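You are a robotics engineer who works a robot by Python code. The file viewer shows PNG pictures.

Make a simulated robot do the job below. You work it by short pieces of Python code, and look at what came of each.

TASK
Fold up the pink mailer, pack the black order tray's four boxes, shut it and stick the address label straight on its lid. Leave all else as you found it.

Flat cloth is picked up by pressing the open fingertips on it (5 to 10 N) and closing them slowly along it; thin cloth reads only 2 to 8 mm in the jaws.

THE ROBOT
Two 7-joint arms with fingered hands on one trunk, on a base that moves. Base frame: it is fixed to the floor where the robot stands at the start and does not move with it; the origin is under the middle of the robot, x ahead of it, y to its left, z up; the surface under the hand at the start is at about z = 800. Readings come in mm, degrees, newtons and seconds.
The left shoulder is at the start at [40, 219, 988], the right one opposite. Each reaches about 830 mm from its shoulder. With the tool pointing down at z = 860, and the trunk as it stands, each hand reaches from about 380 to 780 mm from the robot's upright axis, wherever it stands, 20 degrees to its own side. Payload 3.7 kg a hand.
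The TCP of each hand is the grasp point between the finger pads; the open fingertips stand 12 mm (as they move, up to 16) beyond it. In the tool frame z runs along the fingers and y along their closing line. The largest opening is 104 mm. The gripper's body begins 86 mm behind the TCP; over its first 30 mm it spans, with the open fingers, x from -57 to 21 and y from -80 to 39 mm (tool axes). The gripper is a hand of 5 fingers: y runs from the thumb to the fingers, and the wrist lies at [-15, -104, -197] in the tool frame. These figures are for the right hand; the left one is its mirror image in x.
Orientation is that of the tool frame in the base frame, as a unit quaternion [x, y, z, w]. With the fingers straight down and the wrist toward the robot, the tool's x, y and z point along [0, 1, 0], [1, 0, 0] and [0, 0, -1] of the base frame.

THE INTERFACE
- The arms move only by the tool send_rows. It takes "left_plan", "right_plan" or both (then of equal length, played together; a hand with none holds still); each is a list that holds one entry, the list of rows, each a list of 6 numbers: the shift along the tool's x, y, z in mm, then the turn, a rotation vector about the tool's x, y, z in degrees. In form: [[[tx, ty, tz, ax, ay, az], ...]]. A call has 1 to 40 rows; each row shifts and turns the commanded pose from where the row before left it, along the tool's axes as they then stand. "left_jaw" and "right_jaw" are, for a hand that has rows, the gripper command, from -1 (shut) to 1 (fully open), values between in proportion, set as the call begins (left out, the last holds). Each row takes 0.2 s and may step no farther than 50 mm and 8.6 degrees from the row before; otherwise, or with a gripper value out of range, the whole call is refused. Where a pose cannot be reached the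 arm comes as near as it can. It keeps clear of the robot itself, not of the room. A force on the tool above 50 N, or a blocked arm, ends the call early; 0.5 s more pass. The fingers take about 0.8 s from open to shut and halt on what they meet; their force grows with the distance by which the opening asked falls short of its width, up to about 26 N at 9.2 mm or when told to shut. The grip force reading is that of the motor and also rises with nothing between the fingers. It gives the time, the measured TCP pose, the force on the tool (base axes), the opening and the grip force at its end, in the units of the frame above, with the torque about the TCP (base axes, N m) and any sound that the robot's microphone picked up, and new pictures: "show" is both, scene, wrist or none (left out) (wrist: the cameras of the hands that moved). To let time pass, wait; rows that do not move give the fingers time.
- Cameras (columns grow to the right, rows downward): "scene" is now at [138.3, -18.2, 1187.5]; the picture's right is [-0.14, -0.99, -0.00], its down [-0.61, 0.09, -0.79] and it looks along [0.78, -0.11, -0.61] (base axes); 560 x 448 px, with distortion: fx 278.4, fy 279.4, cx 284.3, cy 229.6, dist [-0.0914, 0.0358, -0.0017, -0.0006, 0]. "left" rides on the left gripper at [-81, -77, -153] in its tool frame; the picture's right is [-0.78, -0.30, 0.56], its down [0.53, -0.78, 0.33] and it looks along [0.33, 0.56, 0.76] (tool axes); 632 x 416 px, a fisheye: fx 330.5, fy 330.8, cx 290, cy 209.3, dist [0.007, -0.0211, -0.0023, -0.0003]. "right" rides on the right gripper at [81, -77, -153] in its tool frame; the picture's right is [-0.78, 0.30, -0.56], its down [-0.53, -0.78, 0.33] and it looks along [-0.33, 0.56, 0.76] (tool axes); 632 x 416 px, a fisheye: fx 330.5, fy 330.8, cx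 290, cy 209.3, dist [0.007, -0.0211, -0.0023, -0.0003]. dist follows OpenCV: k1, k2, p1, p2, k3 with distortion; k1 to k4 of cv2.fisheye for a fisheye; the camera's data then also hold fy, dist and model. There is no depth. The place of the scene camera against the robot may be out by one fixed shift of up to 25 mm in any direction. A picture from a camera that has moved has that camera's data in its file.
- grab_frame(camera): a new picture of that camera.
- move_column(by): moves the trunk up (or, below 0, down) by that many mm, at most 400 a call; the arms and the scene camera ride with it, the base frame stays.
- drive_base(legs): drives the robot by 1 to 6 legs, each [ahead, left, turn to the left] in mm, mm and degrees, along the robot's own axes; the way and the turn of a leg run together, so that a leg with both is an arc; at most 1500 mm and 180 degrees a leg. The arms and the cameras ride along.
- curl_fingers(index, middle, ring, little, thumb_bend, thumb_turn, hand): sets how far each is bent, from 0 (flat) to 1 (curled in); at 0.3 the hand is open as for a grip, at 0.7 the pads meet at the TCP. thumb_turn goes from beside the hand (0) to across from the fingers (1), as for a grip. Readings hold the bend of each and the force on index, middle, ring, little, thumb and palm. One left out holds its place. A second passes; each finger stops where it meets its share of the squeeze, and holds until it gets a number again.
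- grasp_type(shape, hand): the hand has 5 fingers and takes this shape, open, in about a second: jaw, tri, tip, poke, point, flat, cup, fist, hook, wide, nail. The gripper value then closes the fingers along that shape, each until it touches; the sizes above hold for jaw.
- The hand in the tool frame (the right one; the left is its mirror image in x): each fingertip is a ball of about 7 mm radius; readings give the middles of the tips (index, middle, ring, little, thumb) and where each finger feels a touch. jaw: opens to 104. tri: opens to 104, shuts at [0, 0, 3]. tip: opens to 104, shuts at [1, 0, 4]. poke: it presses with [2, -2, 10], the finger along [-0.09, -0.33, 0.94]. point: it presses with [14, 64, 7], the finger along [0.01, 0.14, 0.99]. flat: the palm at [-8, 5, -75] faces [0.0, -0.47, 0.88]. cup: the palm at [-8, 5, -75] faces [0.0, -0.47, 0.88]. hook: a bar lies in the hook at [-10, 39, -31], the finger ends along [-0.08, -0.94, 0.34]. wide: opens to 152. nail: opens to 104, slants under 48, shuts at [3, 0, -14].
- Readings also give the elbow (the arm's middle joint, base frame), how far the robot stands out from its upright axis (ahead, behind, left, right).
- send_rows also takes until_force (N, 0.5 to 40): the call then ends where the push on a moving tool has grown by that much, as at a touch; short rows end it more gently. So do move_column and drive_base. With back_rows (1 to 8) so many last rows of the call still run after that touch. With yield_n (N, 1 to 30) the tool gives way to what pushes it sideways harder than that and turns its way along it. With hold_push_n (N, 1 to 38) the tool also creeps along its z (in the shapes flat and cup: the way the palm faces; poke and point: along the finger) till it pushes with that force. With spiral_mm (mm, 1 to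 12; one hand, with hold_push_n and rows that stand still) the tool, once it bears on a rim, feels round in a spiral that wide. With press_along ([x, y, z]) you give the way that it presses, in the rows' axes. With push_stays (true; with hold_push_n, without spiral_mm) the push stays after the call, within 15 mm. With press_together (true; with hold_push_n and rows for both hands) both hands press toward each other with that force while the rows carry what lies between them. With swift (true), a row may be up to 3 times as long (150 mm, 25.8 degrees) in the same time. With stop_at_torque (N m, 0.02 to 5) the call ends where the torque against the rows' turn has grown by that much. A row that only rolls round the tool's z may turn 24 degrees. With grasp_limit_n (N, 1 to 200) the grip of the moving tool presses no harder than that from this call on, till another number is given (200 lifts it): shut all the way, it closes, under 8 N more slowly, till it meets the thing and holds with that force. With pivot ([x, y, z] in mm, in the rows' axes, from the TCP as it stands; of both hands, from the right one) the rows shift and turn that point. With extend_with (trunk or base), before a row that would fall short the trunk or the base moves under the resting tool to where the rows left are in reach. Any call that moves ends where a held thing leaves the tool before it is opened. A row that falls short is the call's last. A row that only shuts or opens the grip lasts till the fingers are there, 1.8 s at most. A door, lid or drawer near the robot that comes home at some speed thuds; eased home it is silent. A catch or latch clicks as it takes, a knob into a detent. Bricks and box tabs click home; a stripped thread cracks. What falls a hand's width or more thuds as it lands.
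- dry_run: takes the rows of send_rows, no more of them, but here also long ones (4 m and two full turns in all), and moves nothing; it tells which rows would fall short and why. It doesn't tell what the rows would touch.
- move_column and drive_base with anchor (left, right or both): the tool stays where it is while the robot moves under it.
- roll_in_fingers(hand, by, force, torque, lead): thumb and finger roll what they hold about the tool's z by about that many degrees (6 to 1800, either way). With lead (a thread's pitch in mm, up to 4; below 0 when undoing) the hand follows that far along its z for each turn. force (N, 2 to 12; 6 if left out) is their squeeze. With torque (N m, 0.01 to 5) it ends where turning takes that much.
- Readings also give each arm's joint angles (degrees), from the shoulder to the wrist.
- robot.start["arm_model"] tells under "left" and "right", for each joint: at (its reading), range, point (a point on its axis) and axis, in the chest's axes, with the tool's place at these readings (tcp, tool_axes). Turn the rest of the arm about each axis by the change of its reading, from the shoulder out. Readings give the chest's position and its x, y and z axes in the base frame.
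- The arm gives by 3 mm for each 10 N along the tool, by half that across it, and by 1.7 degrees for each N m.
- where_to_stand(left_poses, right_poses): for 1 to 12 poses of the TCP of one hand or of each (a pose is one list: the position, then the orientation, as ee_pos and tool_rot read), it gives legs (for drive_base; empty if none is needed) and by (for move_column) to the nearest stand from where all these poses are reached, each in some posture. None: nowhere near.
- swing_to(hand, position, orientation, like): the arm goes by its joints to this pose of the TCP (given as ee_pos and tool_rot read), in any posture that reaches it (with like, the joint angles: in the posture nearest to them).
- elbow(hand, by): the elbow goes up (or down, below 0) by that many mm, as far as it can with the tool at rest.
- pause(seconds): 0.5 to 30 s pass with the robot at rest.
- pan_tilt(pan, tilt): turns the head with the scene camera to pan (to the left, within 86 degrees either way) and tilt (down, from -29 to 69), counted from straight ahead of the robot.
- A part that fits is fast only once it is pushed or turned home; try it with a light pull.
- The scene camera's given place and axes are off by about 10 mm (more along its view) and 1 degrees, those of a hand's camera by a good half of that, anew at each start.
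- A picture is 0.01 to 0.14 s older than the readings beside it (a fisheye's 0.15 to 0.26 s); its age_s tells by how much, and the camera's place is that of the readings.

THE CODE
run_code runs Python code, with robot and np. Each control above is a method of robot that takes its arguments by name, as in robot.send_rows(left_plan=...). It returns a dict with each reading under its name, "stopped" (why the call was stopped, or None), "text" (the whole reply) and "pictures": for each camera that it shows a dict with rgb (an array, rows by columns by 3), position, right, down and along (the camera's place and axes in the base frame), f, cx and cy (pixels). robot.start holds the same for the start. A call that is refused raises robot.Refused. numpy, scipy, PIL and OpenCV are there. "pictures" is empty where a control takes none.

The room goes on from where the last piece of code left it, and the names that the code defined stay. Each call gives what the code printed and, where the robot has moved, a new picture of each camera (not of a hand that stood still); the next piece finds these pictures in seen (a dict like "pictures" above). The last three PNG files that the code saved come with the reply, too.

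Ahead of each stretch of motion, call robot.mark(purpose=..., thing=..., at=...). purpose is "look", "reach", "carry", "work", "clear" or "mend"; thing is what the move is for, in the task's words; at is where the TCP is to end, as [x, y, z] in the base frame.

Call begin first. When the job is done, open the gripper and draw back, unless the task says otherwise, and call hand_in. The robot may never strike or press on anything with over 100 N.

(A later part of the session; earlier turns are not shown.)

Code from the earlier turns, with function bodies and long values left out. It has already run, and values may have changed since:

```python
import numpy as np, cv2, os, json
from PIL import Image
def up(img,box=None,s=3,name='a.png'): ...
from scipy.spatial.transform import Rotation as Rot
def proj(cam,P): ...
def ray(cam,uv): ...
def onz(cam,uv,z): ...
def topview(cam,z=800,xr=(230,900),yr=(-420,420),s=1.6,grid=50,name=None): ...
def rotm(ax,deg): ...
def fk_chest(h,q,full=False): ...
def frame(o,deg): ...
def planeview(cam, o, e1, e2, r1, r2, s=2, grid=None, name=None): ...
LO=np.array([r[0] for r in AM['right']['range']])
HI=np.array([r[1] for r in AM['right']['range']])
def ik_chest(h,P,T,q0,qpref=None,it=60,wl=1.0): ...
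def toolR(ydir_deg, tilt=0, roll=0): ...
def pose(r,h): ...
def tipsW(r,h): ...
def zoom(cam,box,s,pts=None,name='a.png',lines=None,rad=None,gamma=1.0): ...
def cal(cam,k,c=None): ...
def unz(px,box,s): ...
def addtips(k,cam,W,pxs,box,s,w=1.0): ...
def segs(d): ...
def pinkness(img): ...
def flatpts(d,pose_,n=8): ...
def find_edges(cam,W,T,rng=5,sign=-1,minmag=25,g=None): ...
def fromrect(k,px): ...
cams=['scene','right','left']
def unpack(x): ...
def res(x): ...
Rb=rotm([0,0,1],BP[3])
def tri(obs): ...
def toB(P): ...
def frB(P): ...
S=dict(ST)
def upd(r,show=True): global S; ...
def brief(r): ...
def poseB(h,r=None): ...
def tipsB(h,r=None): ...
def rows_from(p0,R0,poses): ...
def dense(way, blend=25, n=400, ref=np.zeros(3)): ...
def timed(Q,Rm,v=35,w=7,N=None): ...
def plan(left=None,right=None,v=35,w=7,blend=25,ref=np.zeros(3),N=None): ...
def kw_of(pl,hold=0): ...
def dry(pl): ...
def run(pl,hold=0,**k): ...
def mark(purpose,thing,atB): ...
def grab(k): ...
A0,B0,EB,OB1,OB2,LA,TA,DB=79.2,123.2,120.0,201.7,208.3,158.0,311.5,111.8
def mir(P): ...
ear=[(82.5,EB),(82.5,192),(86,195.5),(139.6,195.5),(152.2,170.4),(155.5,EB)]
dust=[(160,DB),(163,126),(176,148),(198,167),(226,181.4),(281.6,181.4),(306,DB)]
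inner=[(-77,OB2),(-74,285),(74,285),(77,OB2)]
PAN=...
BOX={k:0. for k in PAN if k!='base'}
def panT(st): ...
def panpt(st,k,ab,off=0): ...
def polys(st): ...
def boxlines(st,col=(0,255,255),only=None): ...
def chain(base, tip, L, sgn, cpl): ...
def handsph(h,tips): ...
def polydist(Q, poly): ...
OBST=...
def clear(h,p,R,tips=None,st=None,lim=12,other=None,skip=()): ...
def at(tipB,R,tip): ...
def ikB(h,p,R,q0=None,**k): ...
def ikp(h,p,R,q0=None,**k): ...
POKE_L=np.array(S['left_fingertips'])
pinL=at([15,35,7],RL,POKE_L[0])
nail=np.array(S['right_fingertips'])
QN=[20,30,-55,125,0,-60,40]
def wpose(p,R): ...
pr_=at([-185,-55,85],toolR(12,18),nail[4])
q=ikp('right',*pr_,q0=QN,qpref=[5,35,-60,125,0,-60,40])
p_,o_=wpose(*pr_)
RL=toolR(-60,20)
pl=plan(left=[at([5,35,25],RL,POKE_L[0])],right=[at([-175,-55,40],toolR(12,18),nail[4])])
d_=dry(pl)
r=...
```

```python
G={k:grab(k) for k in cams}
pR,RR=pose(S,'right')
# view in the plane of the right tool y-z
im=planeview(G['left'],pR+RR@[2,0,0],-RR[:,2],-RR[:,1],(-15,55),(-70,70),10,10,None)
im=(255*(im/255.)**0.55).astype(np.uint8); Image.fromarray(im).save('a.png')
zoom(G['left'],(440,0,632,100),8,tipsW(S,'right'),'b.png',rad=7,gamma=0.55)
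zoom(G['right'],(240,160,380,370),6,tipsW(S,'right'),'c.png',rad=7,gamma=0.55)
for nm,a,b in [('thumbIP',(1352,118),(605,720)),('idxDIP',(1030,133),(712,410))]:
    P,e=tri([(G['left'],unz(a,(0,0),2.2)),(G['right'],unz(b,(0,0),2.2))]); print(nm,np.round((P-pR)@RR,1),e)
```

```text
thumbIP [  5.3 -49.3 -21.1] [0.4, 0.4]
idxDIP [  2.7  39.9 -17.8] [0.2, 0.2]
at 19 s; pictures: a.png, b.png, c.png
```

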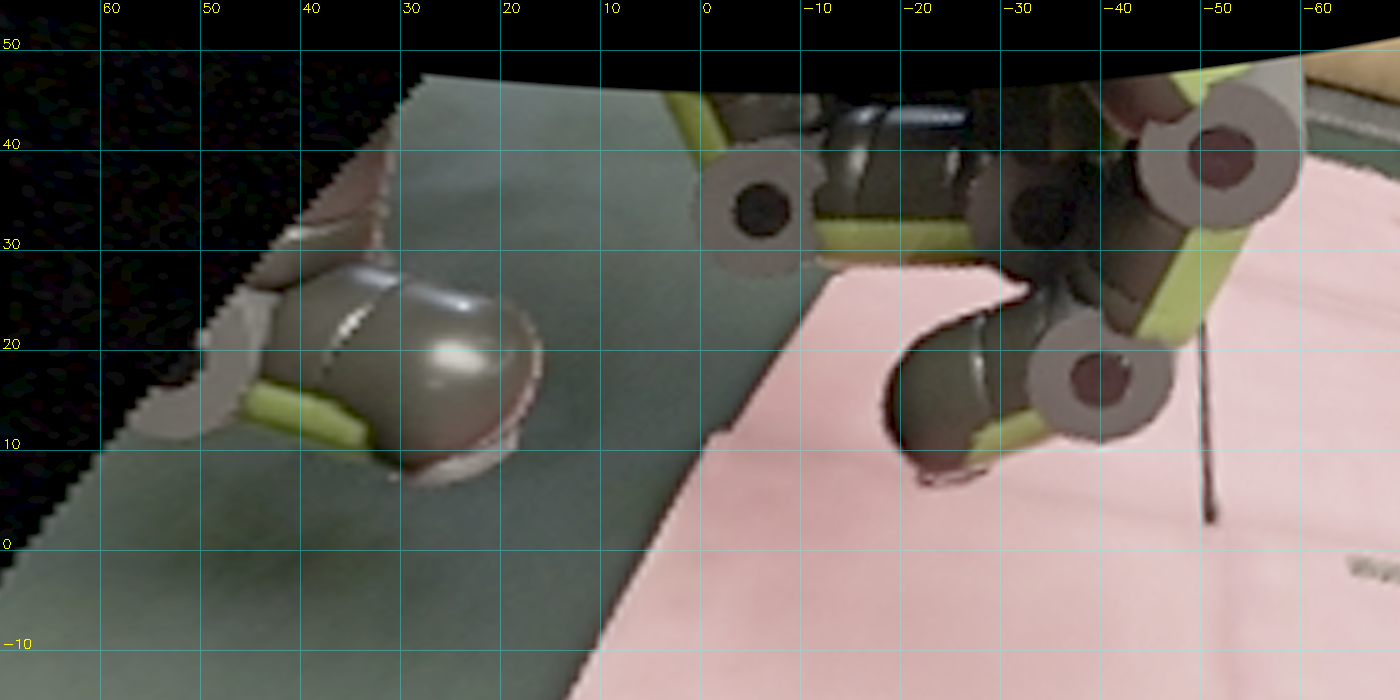

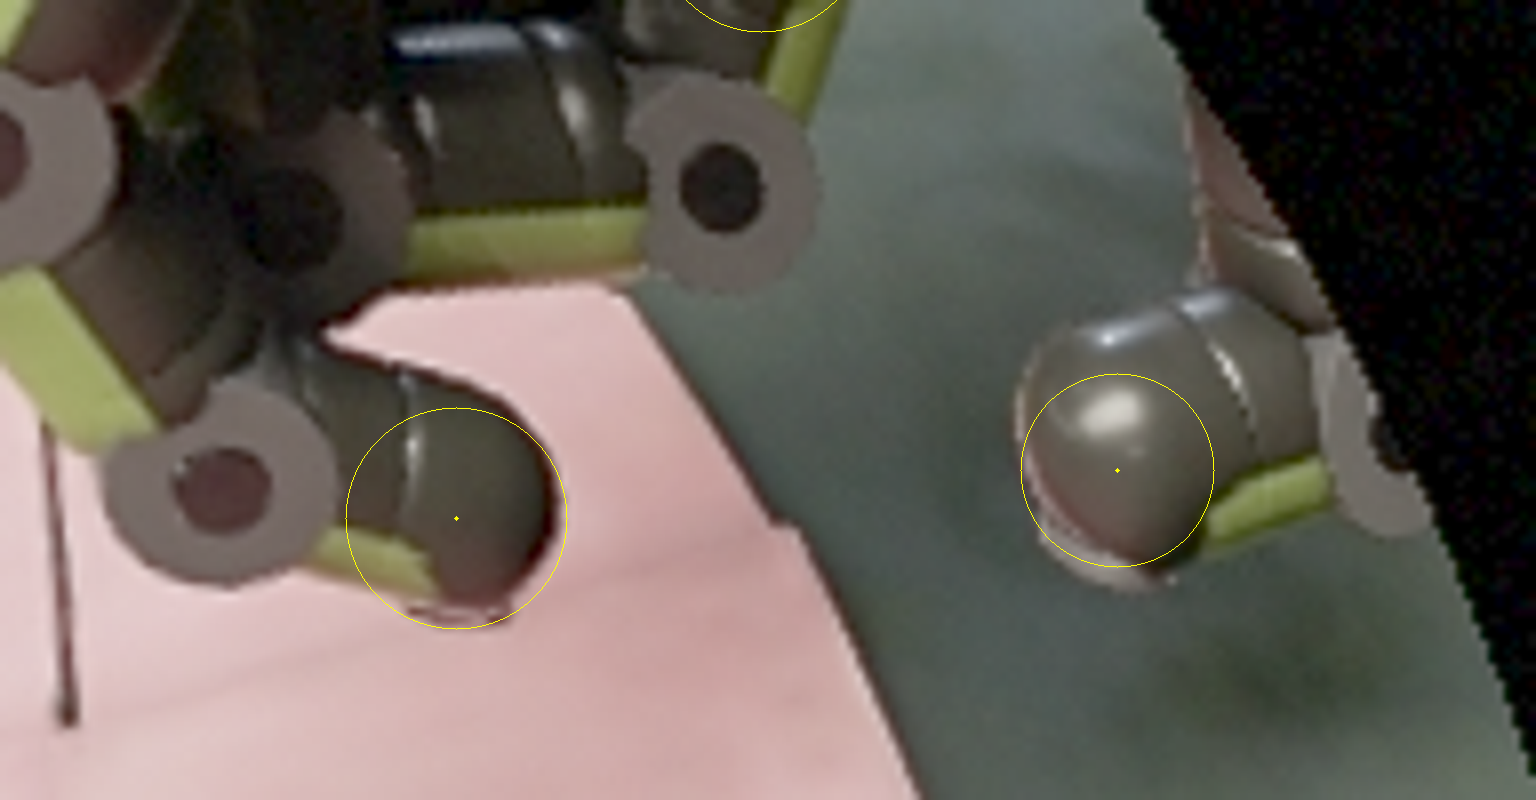

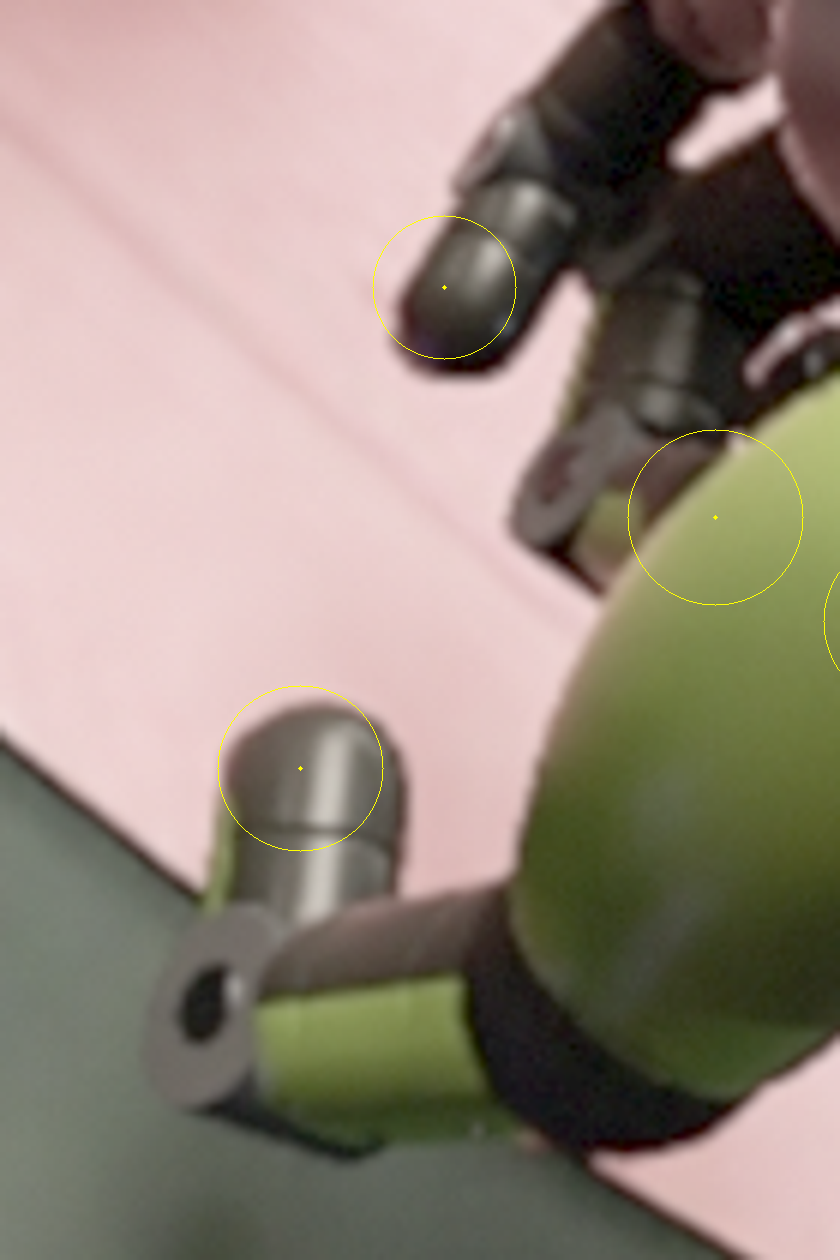

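```python
NAIL=np.array(S['right_fingertips']); POKE_L=np.array(S['left_fingertips'])
GV=[(dict(S),{k:robot.grab_frame(camera=k)['pictures'][k] for k in cams})]
def rel(h,d,n=1,hold=0,**k):
    p,R=poseB(h); row=[float(v) for v in np.r_[R.T@np.array(d,float)/n,0,0,0]]
    return upd(robot.send_rows(**{h+'_plan':[[row]*n+[[0]*6]*hold]},**k))
def toolv(h,d):
    p,R=poseB(h); d=np.array(d,float); return [float(v) for v in R.T@d/np.linalg.norm(d)]
mark('reach','pink mailer front wall',[-147,-52,0])
RF=toolR(8,5)
pl=plan(left=[at([5,35,13],poseB('left')[1],POKE_L[0])],right=[at([-171,-55,16],RF,NAIL[4])],w=5)
d_=dry(pl)
if 'short' not in d_['text']:
    run(pl)
    mark('work','pink mailer base (hold down)',[5,35,5])
    r=rel('left',[0,0,-12],6,until_force=3)
    print(np.round(tipsB('left')[0],1)); print(r['text'])
```

```text
dry: every row is in reach
left fingertips at the last pose, as now bent (base frame): [[467.0, -59.0, 814.0], [471.0, -35.0, 859.0], [485.0, -25.0, 866.0], [496.0, -18.0, 872.0], [458.0, -42.0, 854.0]]
right fingertips at the last pose, as now bent (base frame): [[327.0, -114.0, 822.0], [294.0, -123.0, 852.0], [290.0, -138.0, 860.0], [287.0, -149.0, 867.0], [276.0, -112.0, 818.0]]
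t 20.5 stopped: None
  > left joints allow a turn about the tool's z of: [180.0, -90.0]
  > right joints allow a turn about the tool's z of: [50.0, -310.0]
  left B [ 5.1 36.8 14.9] F_B [-0.5  0.2 -0.5] w 0.2 ff [0.1, 0.0, 0.0, 0.0, 0.1, 0.1] q [ 30  36 -52  99  65 -37 -24]
  right B [-145.   -53.1    3.3] F_B [ 0.2 -0.4 -1. ] w 36.3 ff [0.0, 0.0, 0.1, 0.1, 0.0, 0.1] q [ -3  17 -48 130 -19 -83  41]
t 21.9 stopped: stopped in row 5 (left hand): the force on the tool changed by as much as was asked; the commanded pose now lies on the row's line, as far along as the tool got
  > left_touch: [[-2.8, -4.2, 7.8], -, -, -, -]
  > left joints allow a turn about the tool's z of: [180.0, -90.0]
  > stopped in row 5 (left hand): the force on the tool changed by as much as was asked; the commanded pose now lies on the row's line, as far along as the tool got
  left B [ 5.2 37.6  9.6] F_B [ 0.9 -0.3  0.1] w 0.2 ff [0.4, 0.0, 0.1, 0.1, 0.0, 0.1] q [ 30  36 -52  98  65 -36 -24]
  right B [-145.2  -53.1    3.3] F_B [-0.2 -0.6  0.2] w 36.3 ff [0.0, 0.0, 0.1, 0.0, 0.0, 0.1] q [ -3  17 -48 130 -19 -83  41]
[ 2.5 36.   7.6]
clock: 21.9
left_ee_pos: [468.7, -57.0, 811.5]
left_tool_rot: [0.972, 0.157, 0.028, 0.17]
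left_wrist_force: [0.8, -0.5, 0.1]
left_wrist_torque: [-0.02, 0.02, 0.01]
left_grip_width: 0.2
left_finger_force: 0.1
left_shape: poke
left_bend: [0.71, 0.93, 0.95, 0.96, 1.0, 1.0]
left_finger forces: [0.4, 0.0, 0.1, 0.1, 0.0, 0.1]
left_fingertips: [[-3.2, -0.7, 1.9], [8.8, -3.5, -47.1], [25.2, -7.3, -54.7], [37.2, -8.0, -62.7], [-6.1, -2.9, -41.7]]
left_touch: [[-2.8, -4.2, 7.8], -, -, -, -]
left_joint angles: [29.9, 35.7, -51.7, 98.2, 65.1, -36.3, -24.5]
left_elbow: [260.6, 348.0, 976.7]
right_ee_pos: [302.7, -114.4, 805.2]
right_tool_rot: [0.732, 0.68, 0.029, 0.033]
right_wrist_force: [-0.3, -0.5, 0.2]
right_wrist_torque: [0.01, -0.01, -0.01]
right_grip_width: 36.3
right_finger_force: 0.0
right_shape: nail
right_bend: [0.67, 0.93, 0.95, 0.96, 0.46, 1.0]
right_finger forces: [0.0, 0.0, 0.1, 0.0, 0.0, 0.1]
right_fingertips: [[2.3, 25.3, -14.0], [-9.2, -4.0, -47.2], [-24.9, -7.0, -55.0], [-35.8, -8.1, -62.4], [0.9, -25.7, -14.8]]
right_joint angles: [-3.4, 17.2, -47.8, 130.0, -19.1, -83.3, 40.9]
right_elbow: [-29.0, -302.2, 889.8]
left joints allow a turn about the tool's z of: [180.0, -90.0]
trunk travel left (down, up): [-435.0, 36.0]
robot x, y, heading: [-4.1, -0.9, -12.3]
stands out: [522.0, 319.0, 470.0, 372.0]
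chest position: [1.5, 1.0, 1198.3]
chest axes: [[0.9781, -0.208, -0.0009], [0.208, 0.9781, -0.0005], [0.001, 0.0003, 1.0]]
head pan, tilt: [0.1, 50.1]
stopped in row 5 (left hand): the force on the tool changed by as much as was asked; the commanded pose now lies on the row's line, as far along as the tool got
at 22 s; pictures: scene, right, left
```

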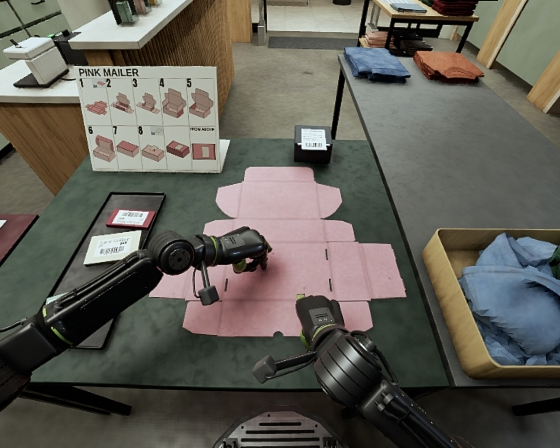

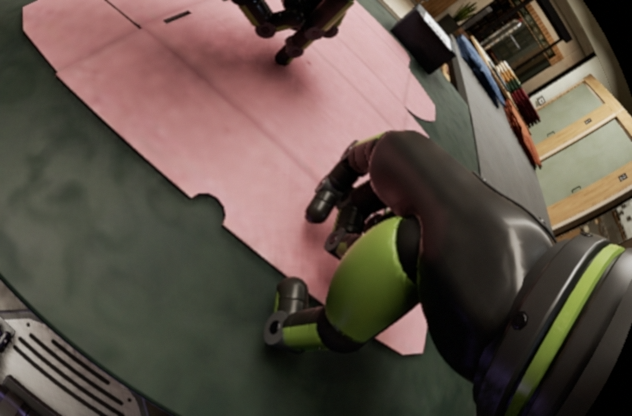

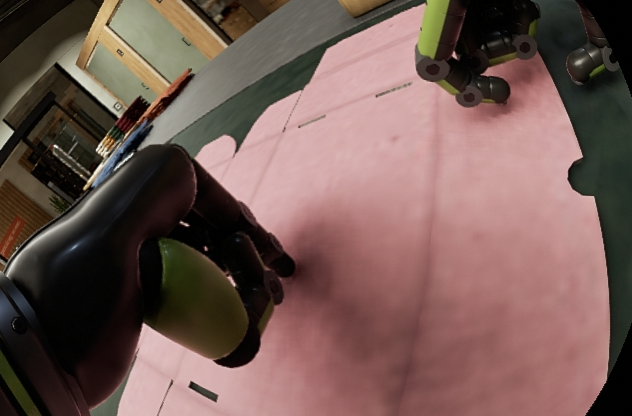

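```python
def brief(r):
    print('t',r.get('clock'),'stopped:',r.get('stopped'))
    known=('clock','left_','right_','trunk','robot x','stands','chest','head','left joints','right joints','stopped')
    for l in r['text'].split('\n'):
        if not l.startswith(known) or 'touch' in l or 'mean' in l: print('  >',l)
    for h in('left','right'):
        if h+'_ee_pos' in r:
            T=tipsB(h,r)
            print(' ',h,'B',np.round(toB(r[h+'_ee_pos']),1),'idx',np.round(T[0],1),'thb',np.round(T[4],1),'F',np.round(np.array(r[h+'_wrist_force'])@Rb,1),'w',r[h+'_grip_width'],'ff',r[h+'_finger forces'],'q',np.round(r[h+'_joint angles']).astype(int))
def pin(h,n=10,rows=3):
    return upd(robot.send_rows(**{h+'_plan':[[[0]*6]*rows]},hold_push_n=n,press_along=toolv(h,[0,0,-1]),push_stays=True))
r=pin('left',10,4)
mark('reach','pink mailer front wall',[-145,-53,-7])
r=rel('right',[0,0,-12],8,until_force=2.5)
```

```text
t 22.9 stopped: None
  > left_mean force: [-0.5, 1.81, 7.58]
  > left_touch: [[-4.8, 0.9, 10.3], -, -, -, -]
  > right_mean force: [0.03, -0.04, -0.31]
  left B [ 4.8 37.2  9.5] idx [ 1.2 37.2  7.6] thb [-9.1 49.2 47.6] F [-1.4  2.9 10.4] w 0.2 ff [9.8, 0.0, 0.0, 0.1, 0.0, 0.1] q [ 30  36 -52  98  67 -36 -26]
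  right B [-146.5  -51.3    4.4] idx [-123.1  -45.7   20.6] thb [-173.3  -54.    16.9] F [-0.1  0.2 -0.7] w 36.3 ff [0.0, 0.0, 0.0, 0.0, 0.0, 0.1] q [ -3  17 -48 130 -19 -83  41]
t 25.6 stopped: None
  > left_touch: [[-3.1, 3.6, 9.9], -, -, -, -]
  > right_touch: [-, -, -, -, [-2.1, -27.9, -6.3]]
  left B [ 4.6 38.   9.9] idx [ 3.8 35.8  8.5] thb [-9.3 50.  48. ] F [-1.   3.3  9.7] w 0.2 ff [9.7, 0.0, 0.0, 0.0, 0.0, 0.0] q [ 30  36 -52  98  67 -36 -26]
  right B [-144.1  -52.7   -7.4] idx [-120.7  -47.2    8.8] thb [-170.9  -55.4    5.1] F [-0.1  0.1  1.3] w 36.5 ff [0.3, 0.1, 0.0, 0.0, 1.0, 0.0] q [ -4  18 -48 128 -19 -81  42]
at 26 s; pictures: scene, right
```

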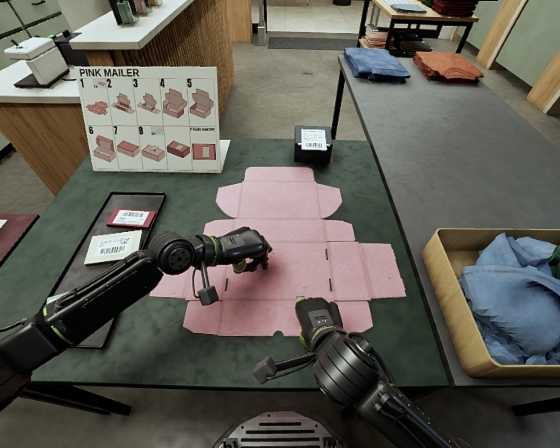

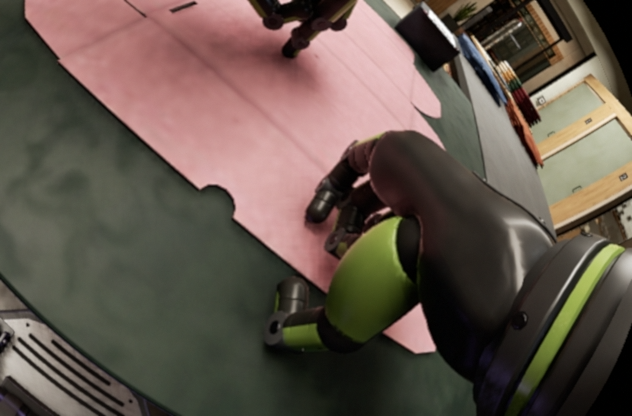

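```python
def shot():
    global G
    raw={k:robot.grab_frame(camera=k)['pictures'][k] for k in cams}; GV.append((dict(S),raw)); G={k:cal(raw[k],k) for k in cams}; return G
def zoomat(k,PB,half,s,name,st=None,gamma=0.7,only=None,tips=True):
    uv=proj(G[k],frB(PB))[0]; hw,hh=(half,half) if np.isscalar(half) else half
    box=(int(uv[0]-hw),int(uv[1]-hh),int(uv[0]+hw),int(uv[1]+hh))
    zoom(G[k],box,s,np.r_[tipsW(S,'right'),tipsW(S,'left')] if tips else None,name,boxlines(st,only=only) if st else None,rad=7,gamma=gamma); return box
shot()
zoomat('left',tipsB('right')[4]+[20,0,0],(100,60),7,'a.png',BOX,0.55)
zoomat('right',tipsB('right')[4],(90,70),6,'b.png',BOX,0.55)
```

```text
at 26 s; pictures: a.png, b.png
```

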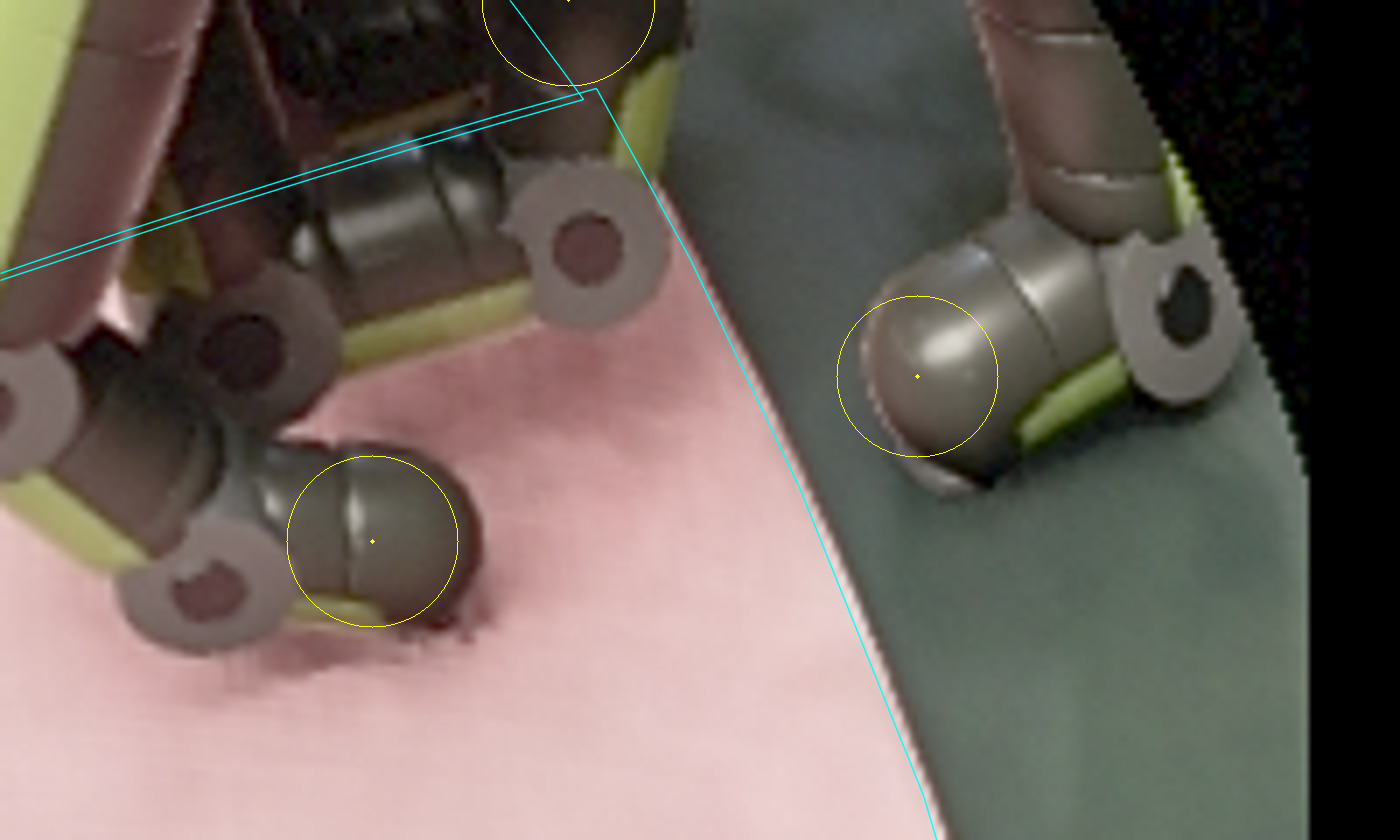

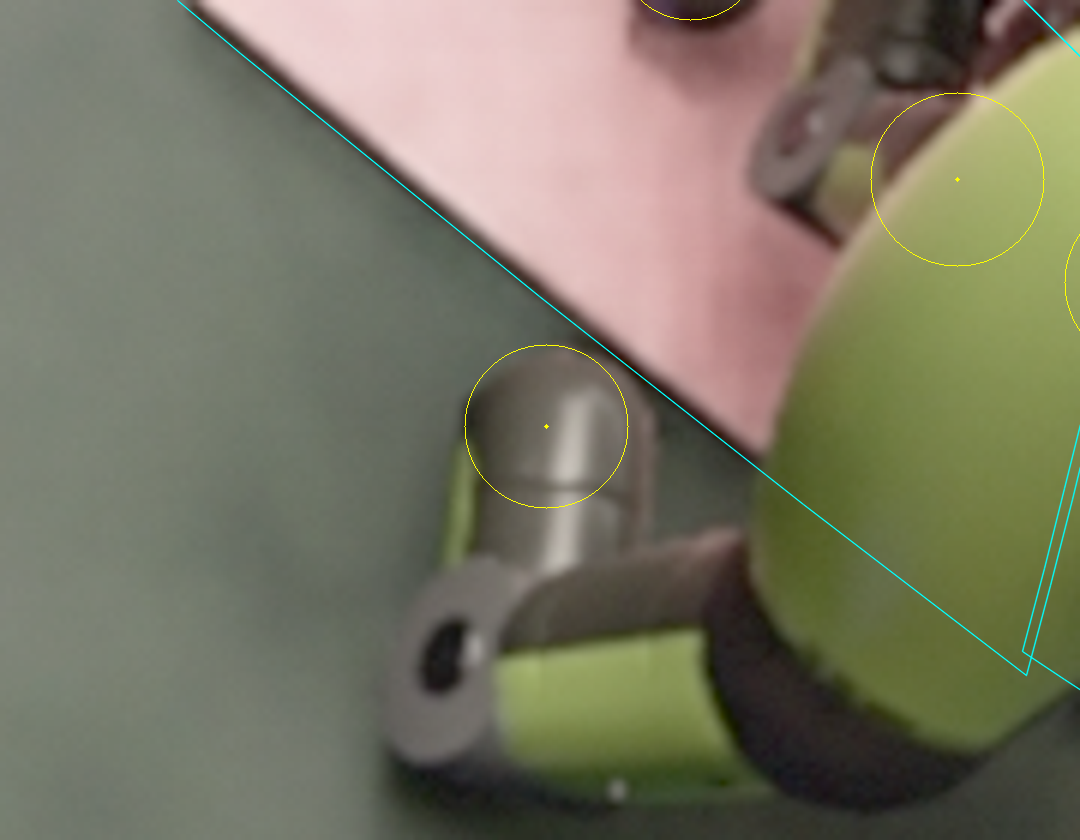

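```python
mark('work','pink mailer front wall',[-134,-53,-7])
r=rel('right',[10.5,0,0],5,hold=2,hold_push_n=2.5,press_along=toolv('right',[0,0,-1]))
shot()
zoomat('left',tipsB('right')[4]+[20,0,0],(100,60),7,'a.png',BOX,0.55)
zoomat('right',tipsB('right')[4],(90,70),6,'b.png',BOX,0.55)
```

```text
t 27.6 stopped: None
  > left_mean force: [-0.63, 2.53, 10.05]
  > left_touch: [[-3.8, 3.8, 10.3], -, -, -, -]
  > right_mean force: [-2.18, 0.6, 2.06]
  > right_touch: [-, -, -, -, [-1.8, -24.4, -7.1]]
  left B [ 4.5 36.7 10. ] idx [ 3.5 34.7  7.6] thb [-9.4 48.6 48.1] F [-0.6  1.  10. ] w 0.2 ff [9.4, 0.0, 0.0, 0.0, 0.1, 0.0] q [ 30  36 -52  98  67 -36 -26]
  right B [-134.6  -51.7   -5.6] idx [-111.1  -46.1   10.6] thb [-162.6  -53.6    6.8] F [-2.6 -0.6  0.6] w 36.5 ff [0.1, 0.0, 0.0, 0.1, 3.4, 0.1] q [ -2  17 -47 127 -18 -81  41]
at 28 s; pictures: scene, right, a.png, b.png
```

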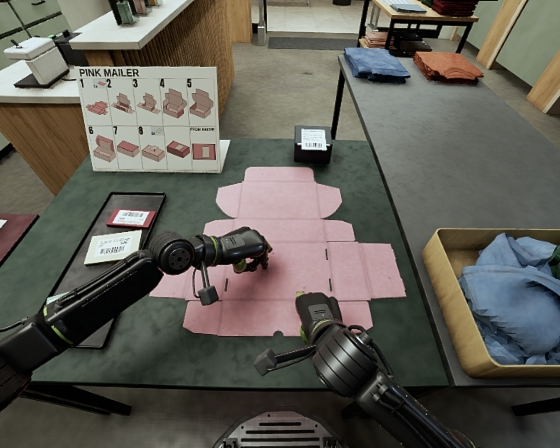

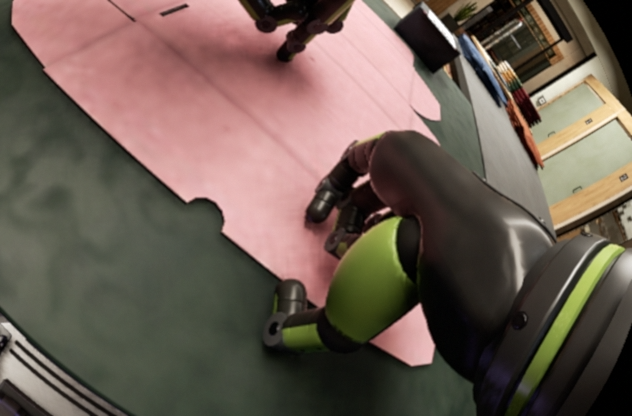

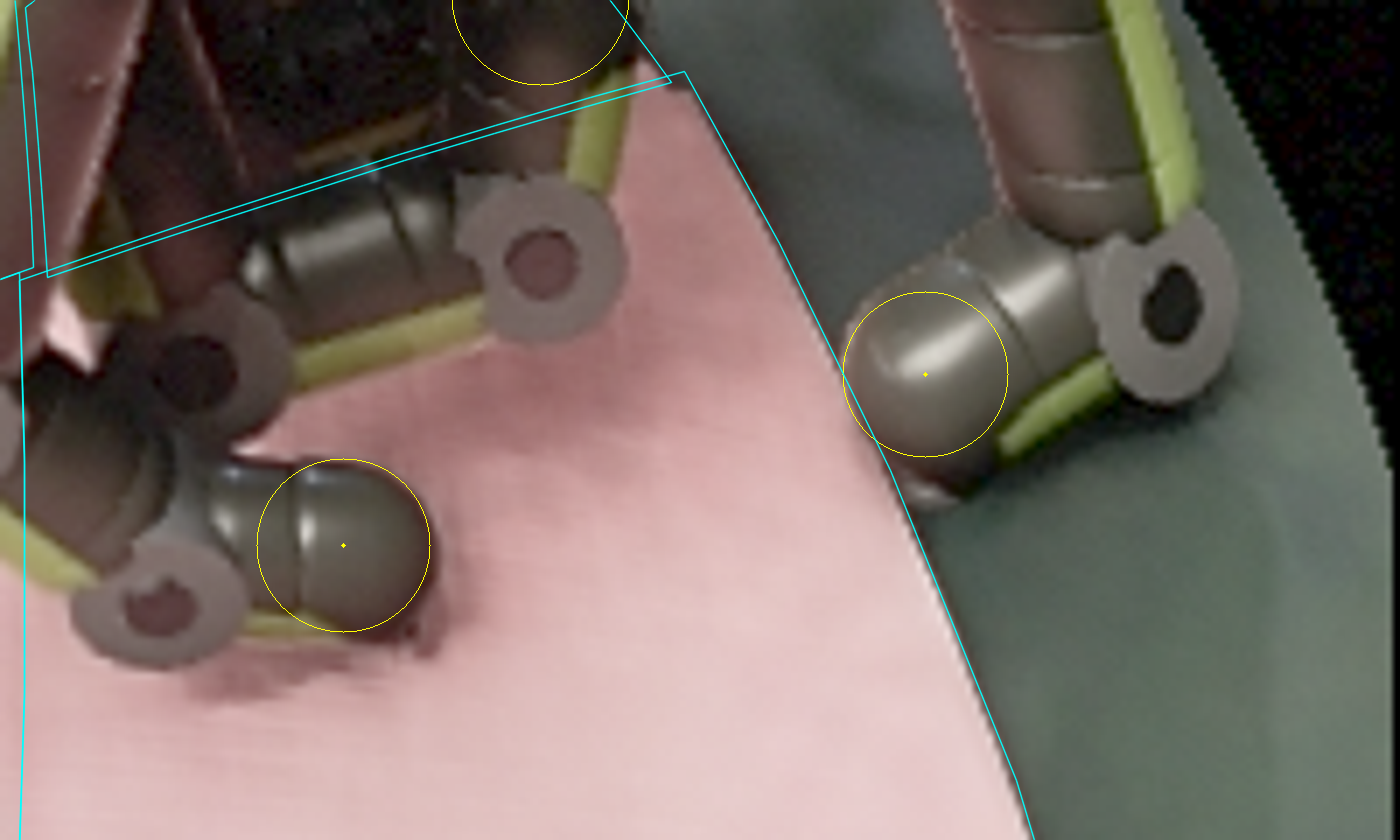

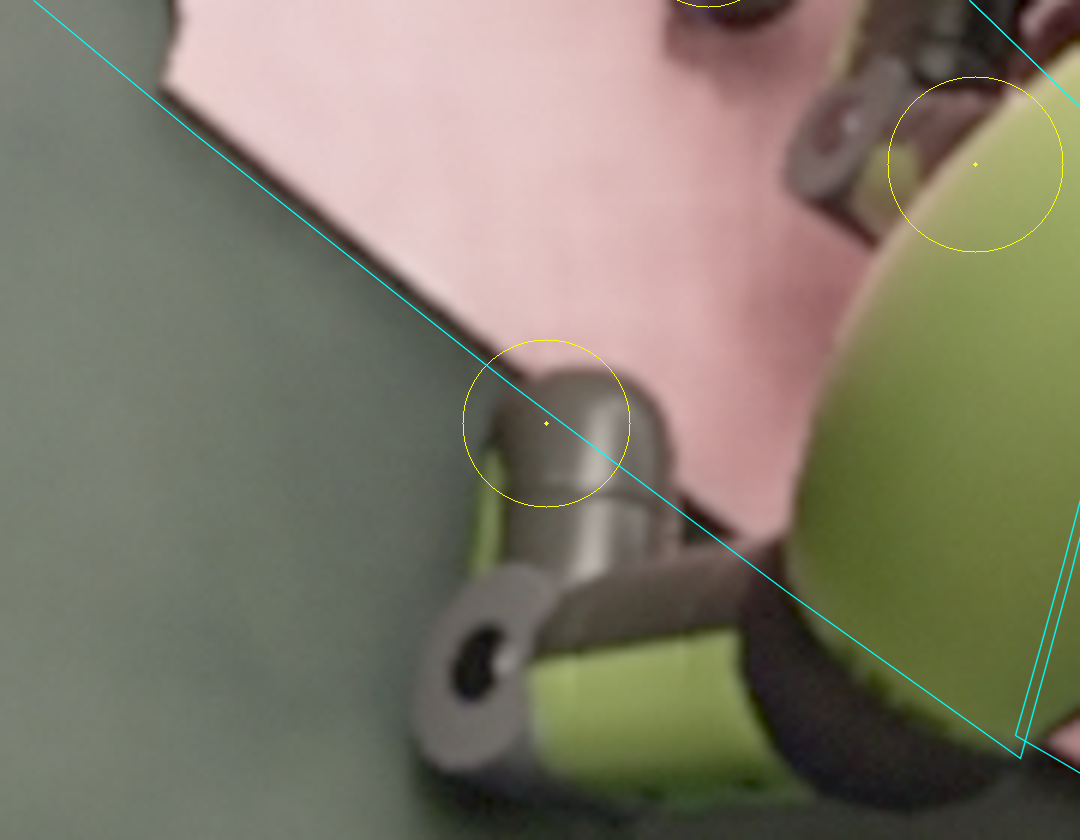

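```python
print(S['right_fingertips'])
r=rel('right',[3,0,0],2,hold=3,hold_push_n=2.5,press_along=toolv('right',[0,0,-1]))
print(S['right_fingertips'])
g=robot.grab_frame(camera='right'); print(g['text'][:600])
shot()
zoomat('left',tipsB('right')[4]+[20,0,0],(100,60),7,'a.png',BOX,0.55)
zoomat('right',tipsB('right')[4],(90,70),6,'b.png',BOX,0.55)
```

```text
[[2.3, 25.3, -14.0], [-9.2, -4.0, -47.2], [-24.9, -7.0, -55.0], [-35.8, -8.1, -62.4], [1.9, -26.9, -14.8]]
t 29.1 stopped: None
  > left_mean force: [0.96, 0.79, 8.64]
  > left_touch: [[-4.0, 3.3, 10.8], -, -, -, -]
  > right_mean force: [-5.38, 0.09, 2.98]
  > right_touch: [[4.9, 21.3, -5.4], -, -, -, [-2.2, -24.7, -6.4]]
  left B [ 5.9 36.9  9.8] idx [ 4.8 34.   7.4] thb [-8.1 48.8 47.8] F [2.4 0.5 7.9] w 0.2 ff [8.2, 0.0, 0.0, 0.1, 0.0, 0.0] q [ 30  36 -52  97  67 -35 -26]
  right B [-132.8  -52.1   -6.2] idx [-109.4  -46.5   10. ] thb [-160.9  -53.9    6.2] F [-5.  -0.5  2.7] w 36.6 ff [0.4, 0.0, 0.0, 0.1, 6.9, 0.0] q [ -2  17 -47 127 -18 -81  41]
[[2.3, 25.3, -14.0], [-9.2, -4.0, -47.2], [-24.9, -7.0, -55.0], [-35.8, -8.1, -62.4], [1.9, -26.9, -14.8]]
taken
at 29 s; pictures: scene, a.png, b.png
```

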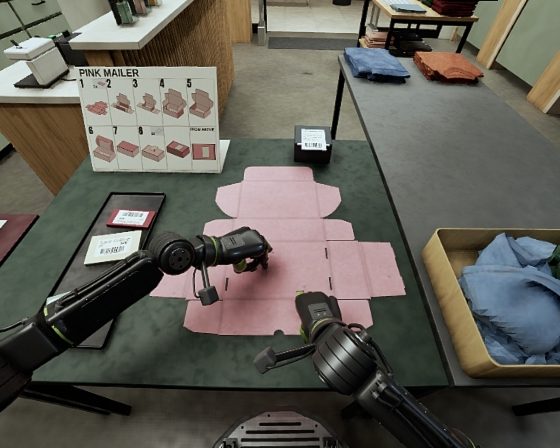

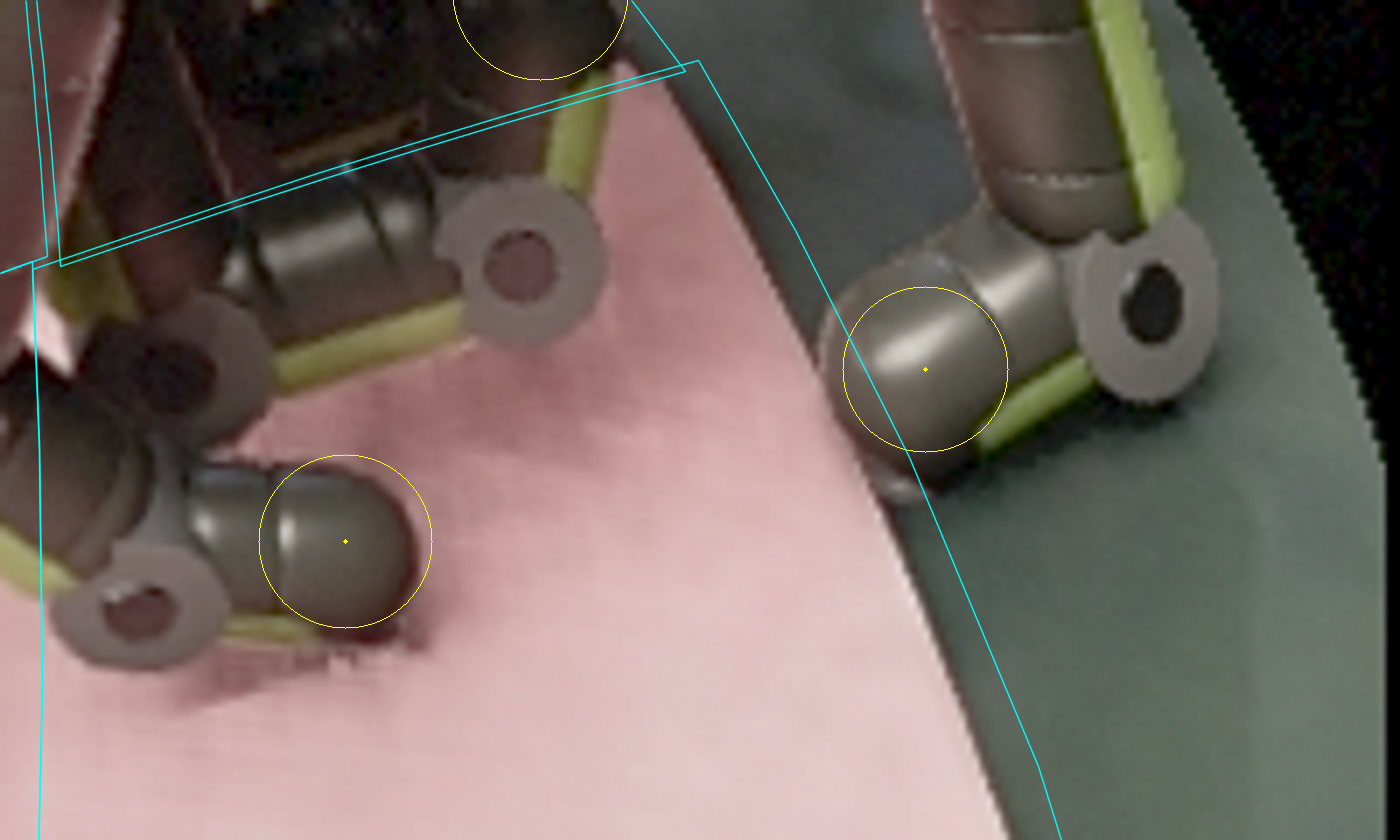

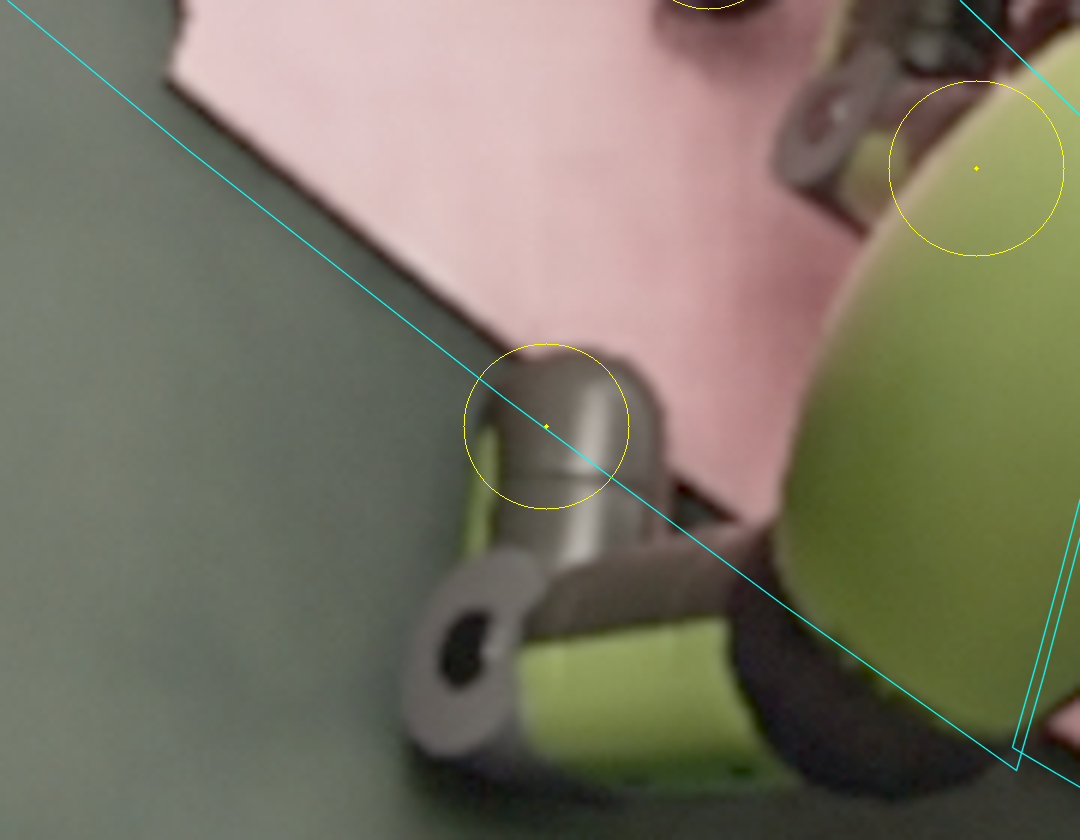

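```python
BOX['x']=2.5
def arc(h,hp,ax,th0,th1,c0,n,turn=0.0,dr=0.0):
    # carry the point c0 (B, riding with the tool) round the hinge (hp,ax) by th1-th0; the tool turns by `turn`; radius changes by dr
    p,R=poseB(h); ct=R.T@(np.array(c0)-p); ax=np.array(ax,float); ax/=np.linalg.norm(ax); v=np.array(c0,float)-hp
    va=ax*(v@ax); vr=v-va; rr=np.linalg.norm(vr); out=[]
    for i in range(1,n+1):
        f=i/n; c=hp+va+rotm(ax,(th1-th0)*f)@vr*(1+dr*f/rr); Ri=rotm(ax,turn*f)@R
        out.append((c-Ri@ct,Ri))
    return {h:out}
p,R=poseB('right'); c0=p+R@[-2.2,-24.7,-6.4]; print(c0)
c0[2]-=0.7
pl=arc('right',np.array([c0[0]+78.8,c0[1],-1.5]),[0,1,0],0,25,c0,7)
mark('work','pink mailer front wall',pl['right'][-1][0])
r=run(pl,hold=2)
shot()
zoomat('left',tipsB('right')[4]+[20,0,0],(100,60),7,'a.png',dict(BOX,F=25),0.55)
zoom(G['right'],None,2.2,None,'b.png',boxlines(dict(BOX,F=25)))
```

```text
[-157.47343964  -57.62614268   -1.91874624]
t 31.4 stopped: None
  > left_mean force: [1.63, -0.26, 10.45]
  > left_touch: [[-5.4, 4.5, 11.4], -, -, -, -]
  > right_mean force: [-0.18, 0.12, 0.04]
  left B [ 6.2 34.4 10.6] idx [ 5.8 30.3  8.4] thb [-7.9 46.6 48.5] F [ 1.5 -0.7 11.2] w 0.2 ff [10.7, 0.0, 0.0, 0.0, 0.1, 0.1] q [ 30  35 -52  97  67 -35 -26]
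  right B [-122.6  -52.6   26.4] idx [-99.2 -47.1  42.6] thb [-149.4  -53.4   39.2] F [-0.5 -1.4 -1.1] w 36.3 ff [0.0, 0.1, 0.0, 0.0, 0.0, 0.0] q [  1  15 -45 130 -15 -87  38]
at 31 s; pictures: scene, right, a.png, b.png
```

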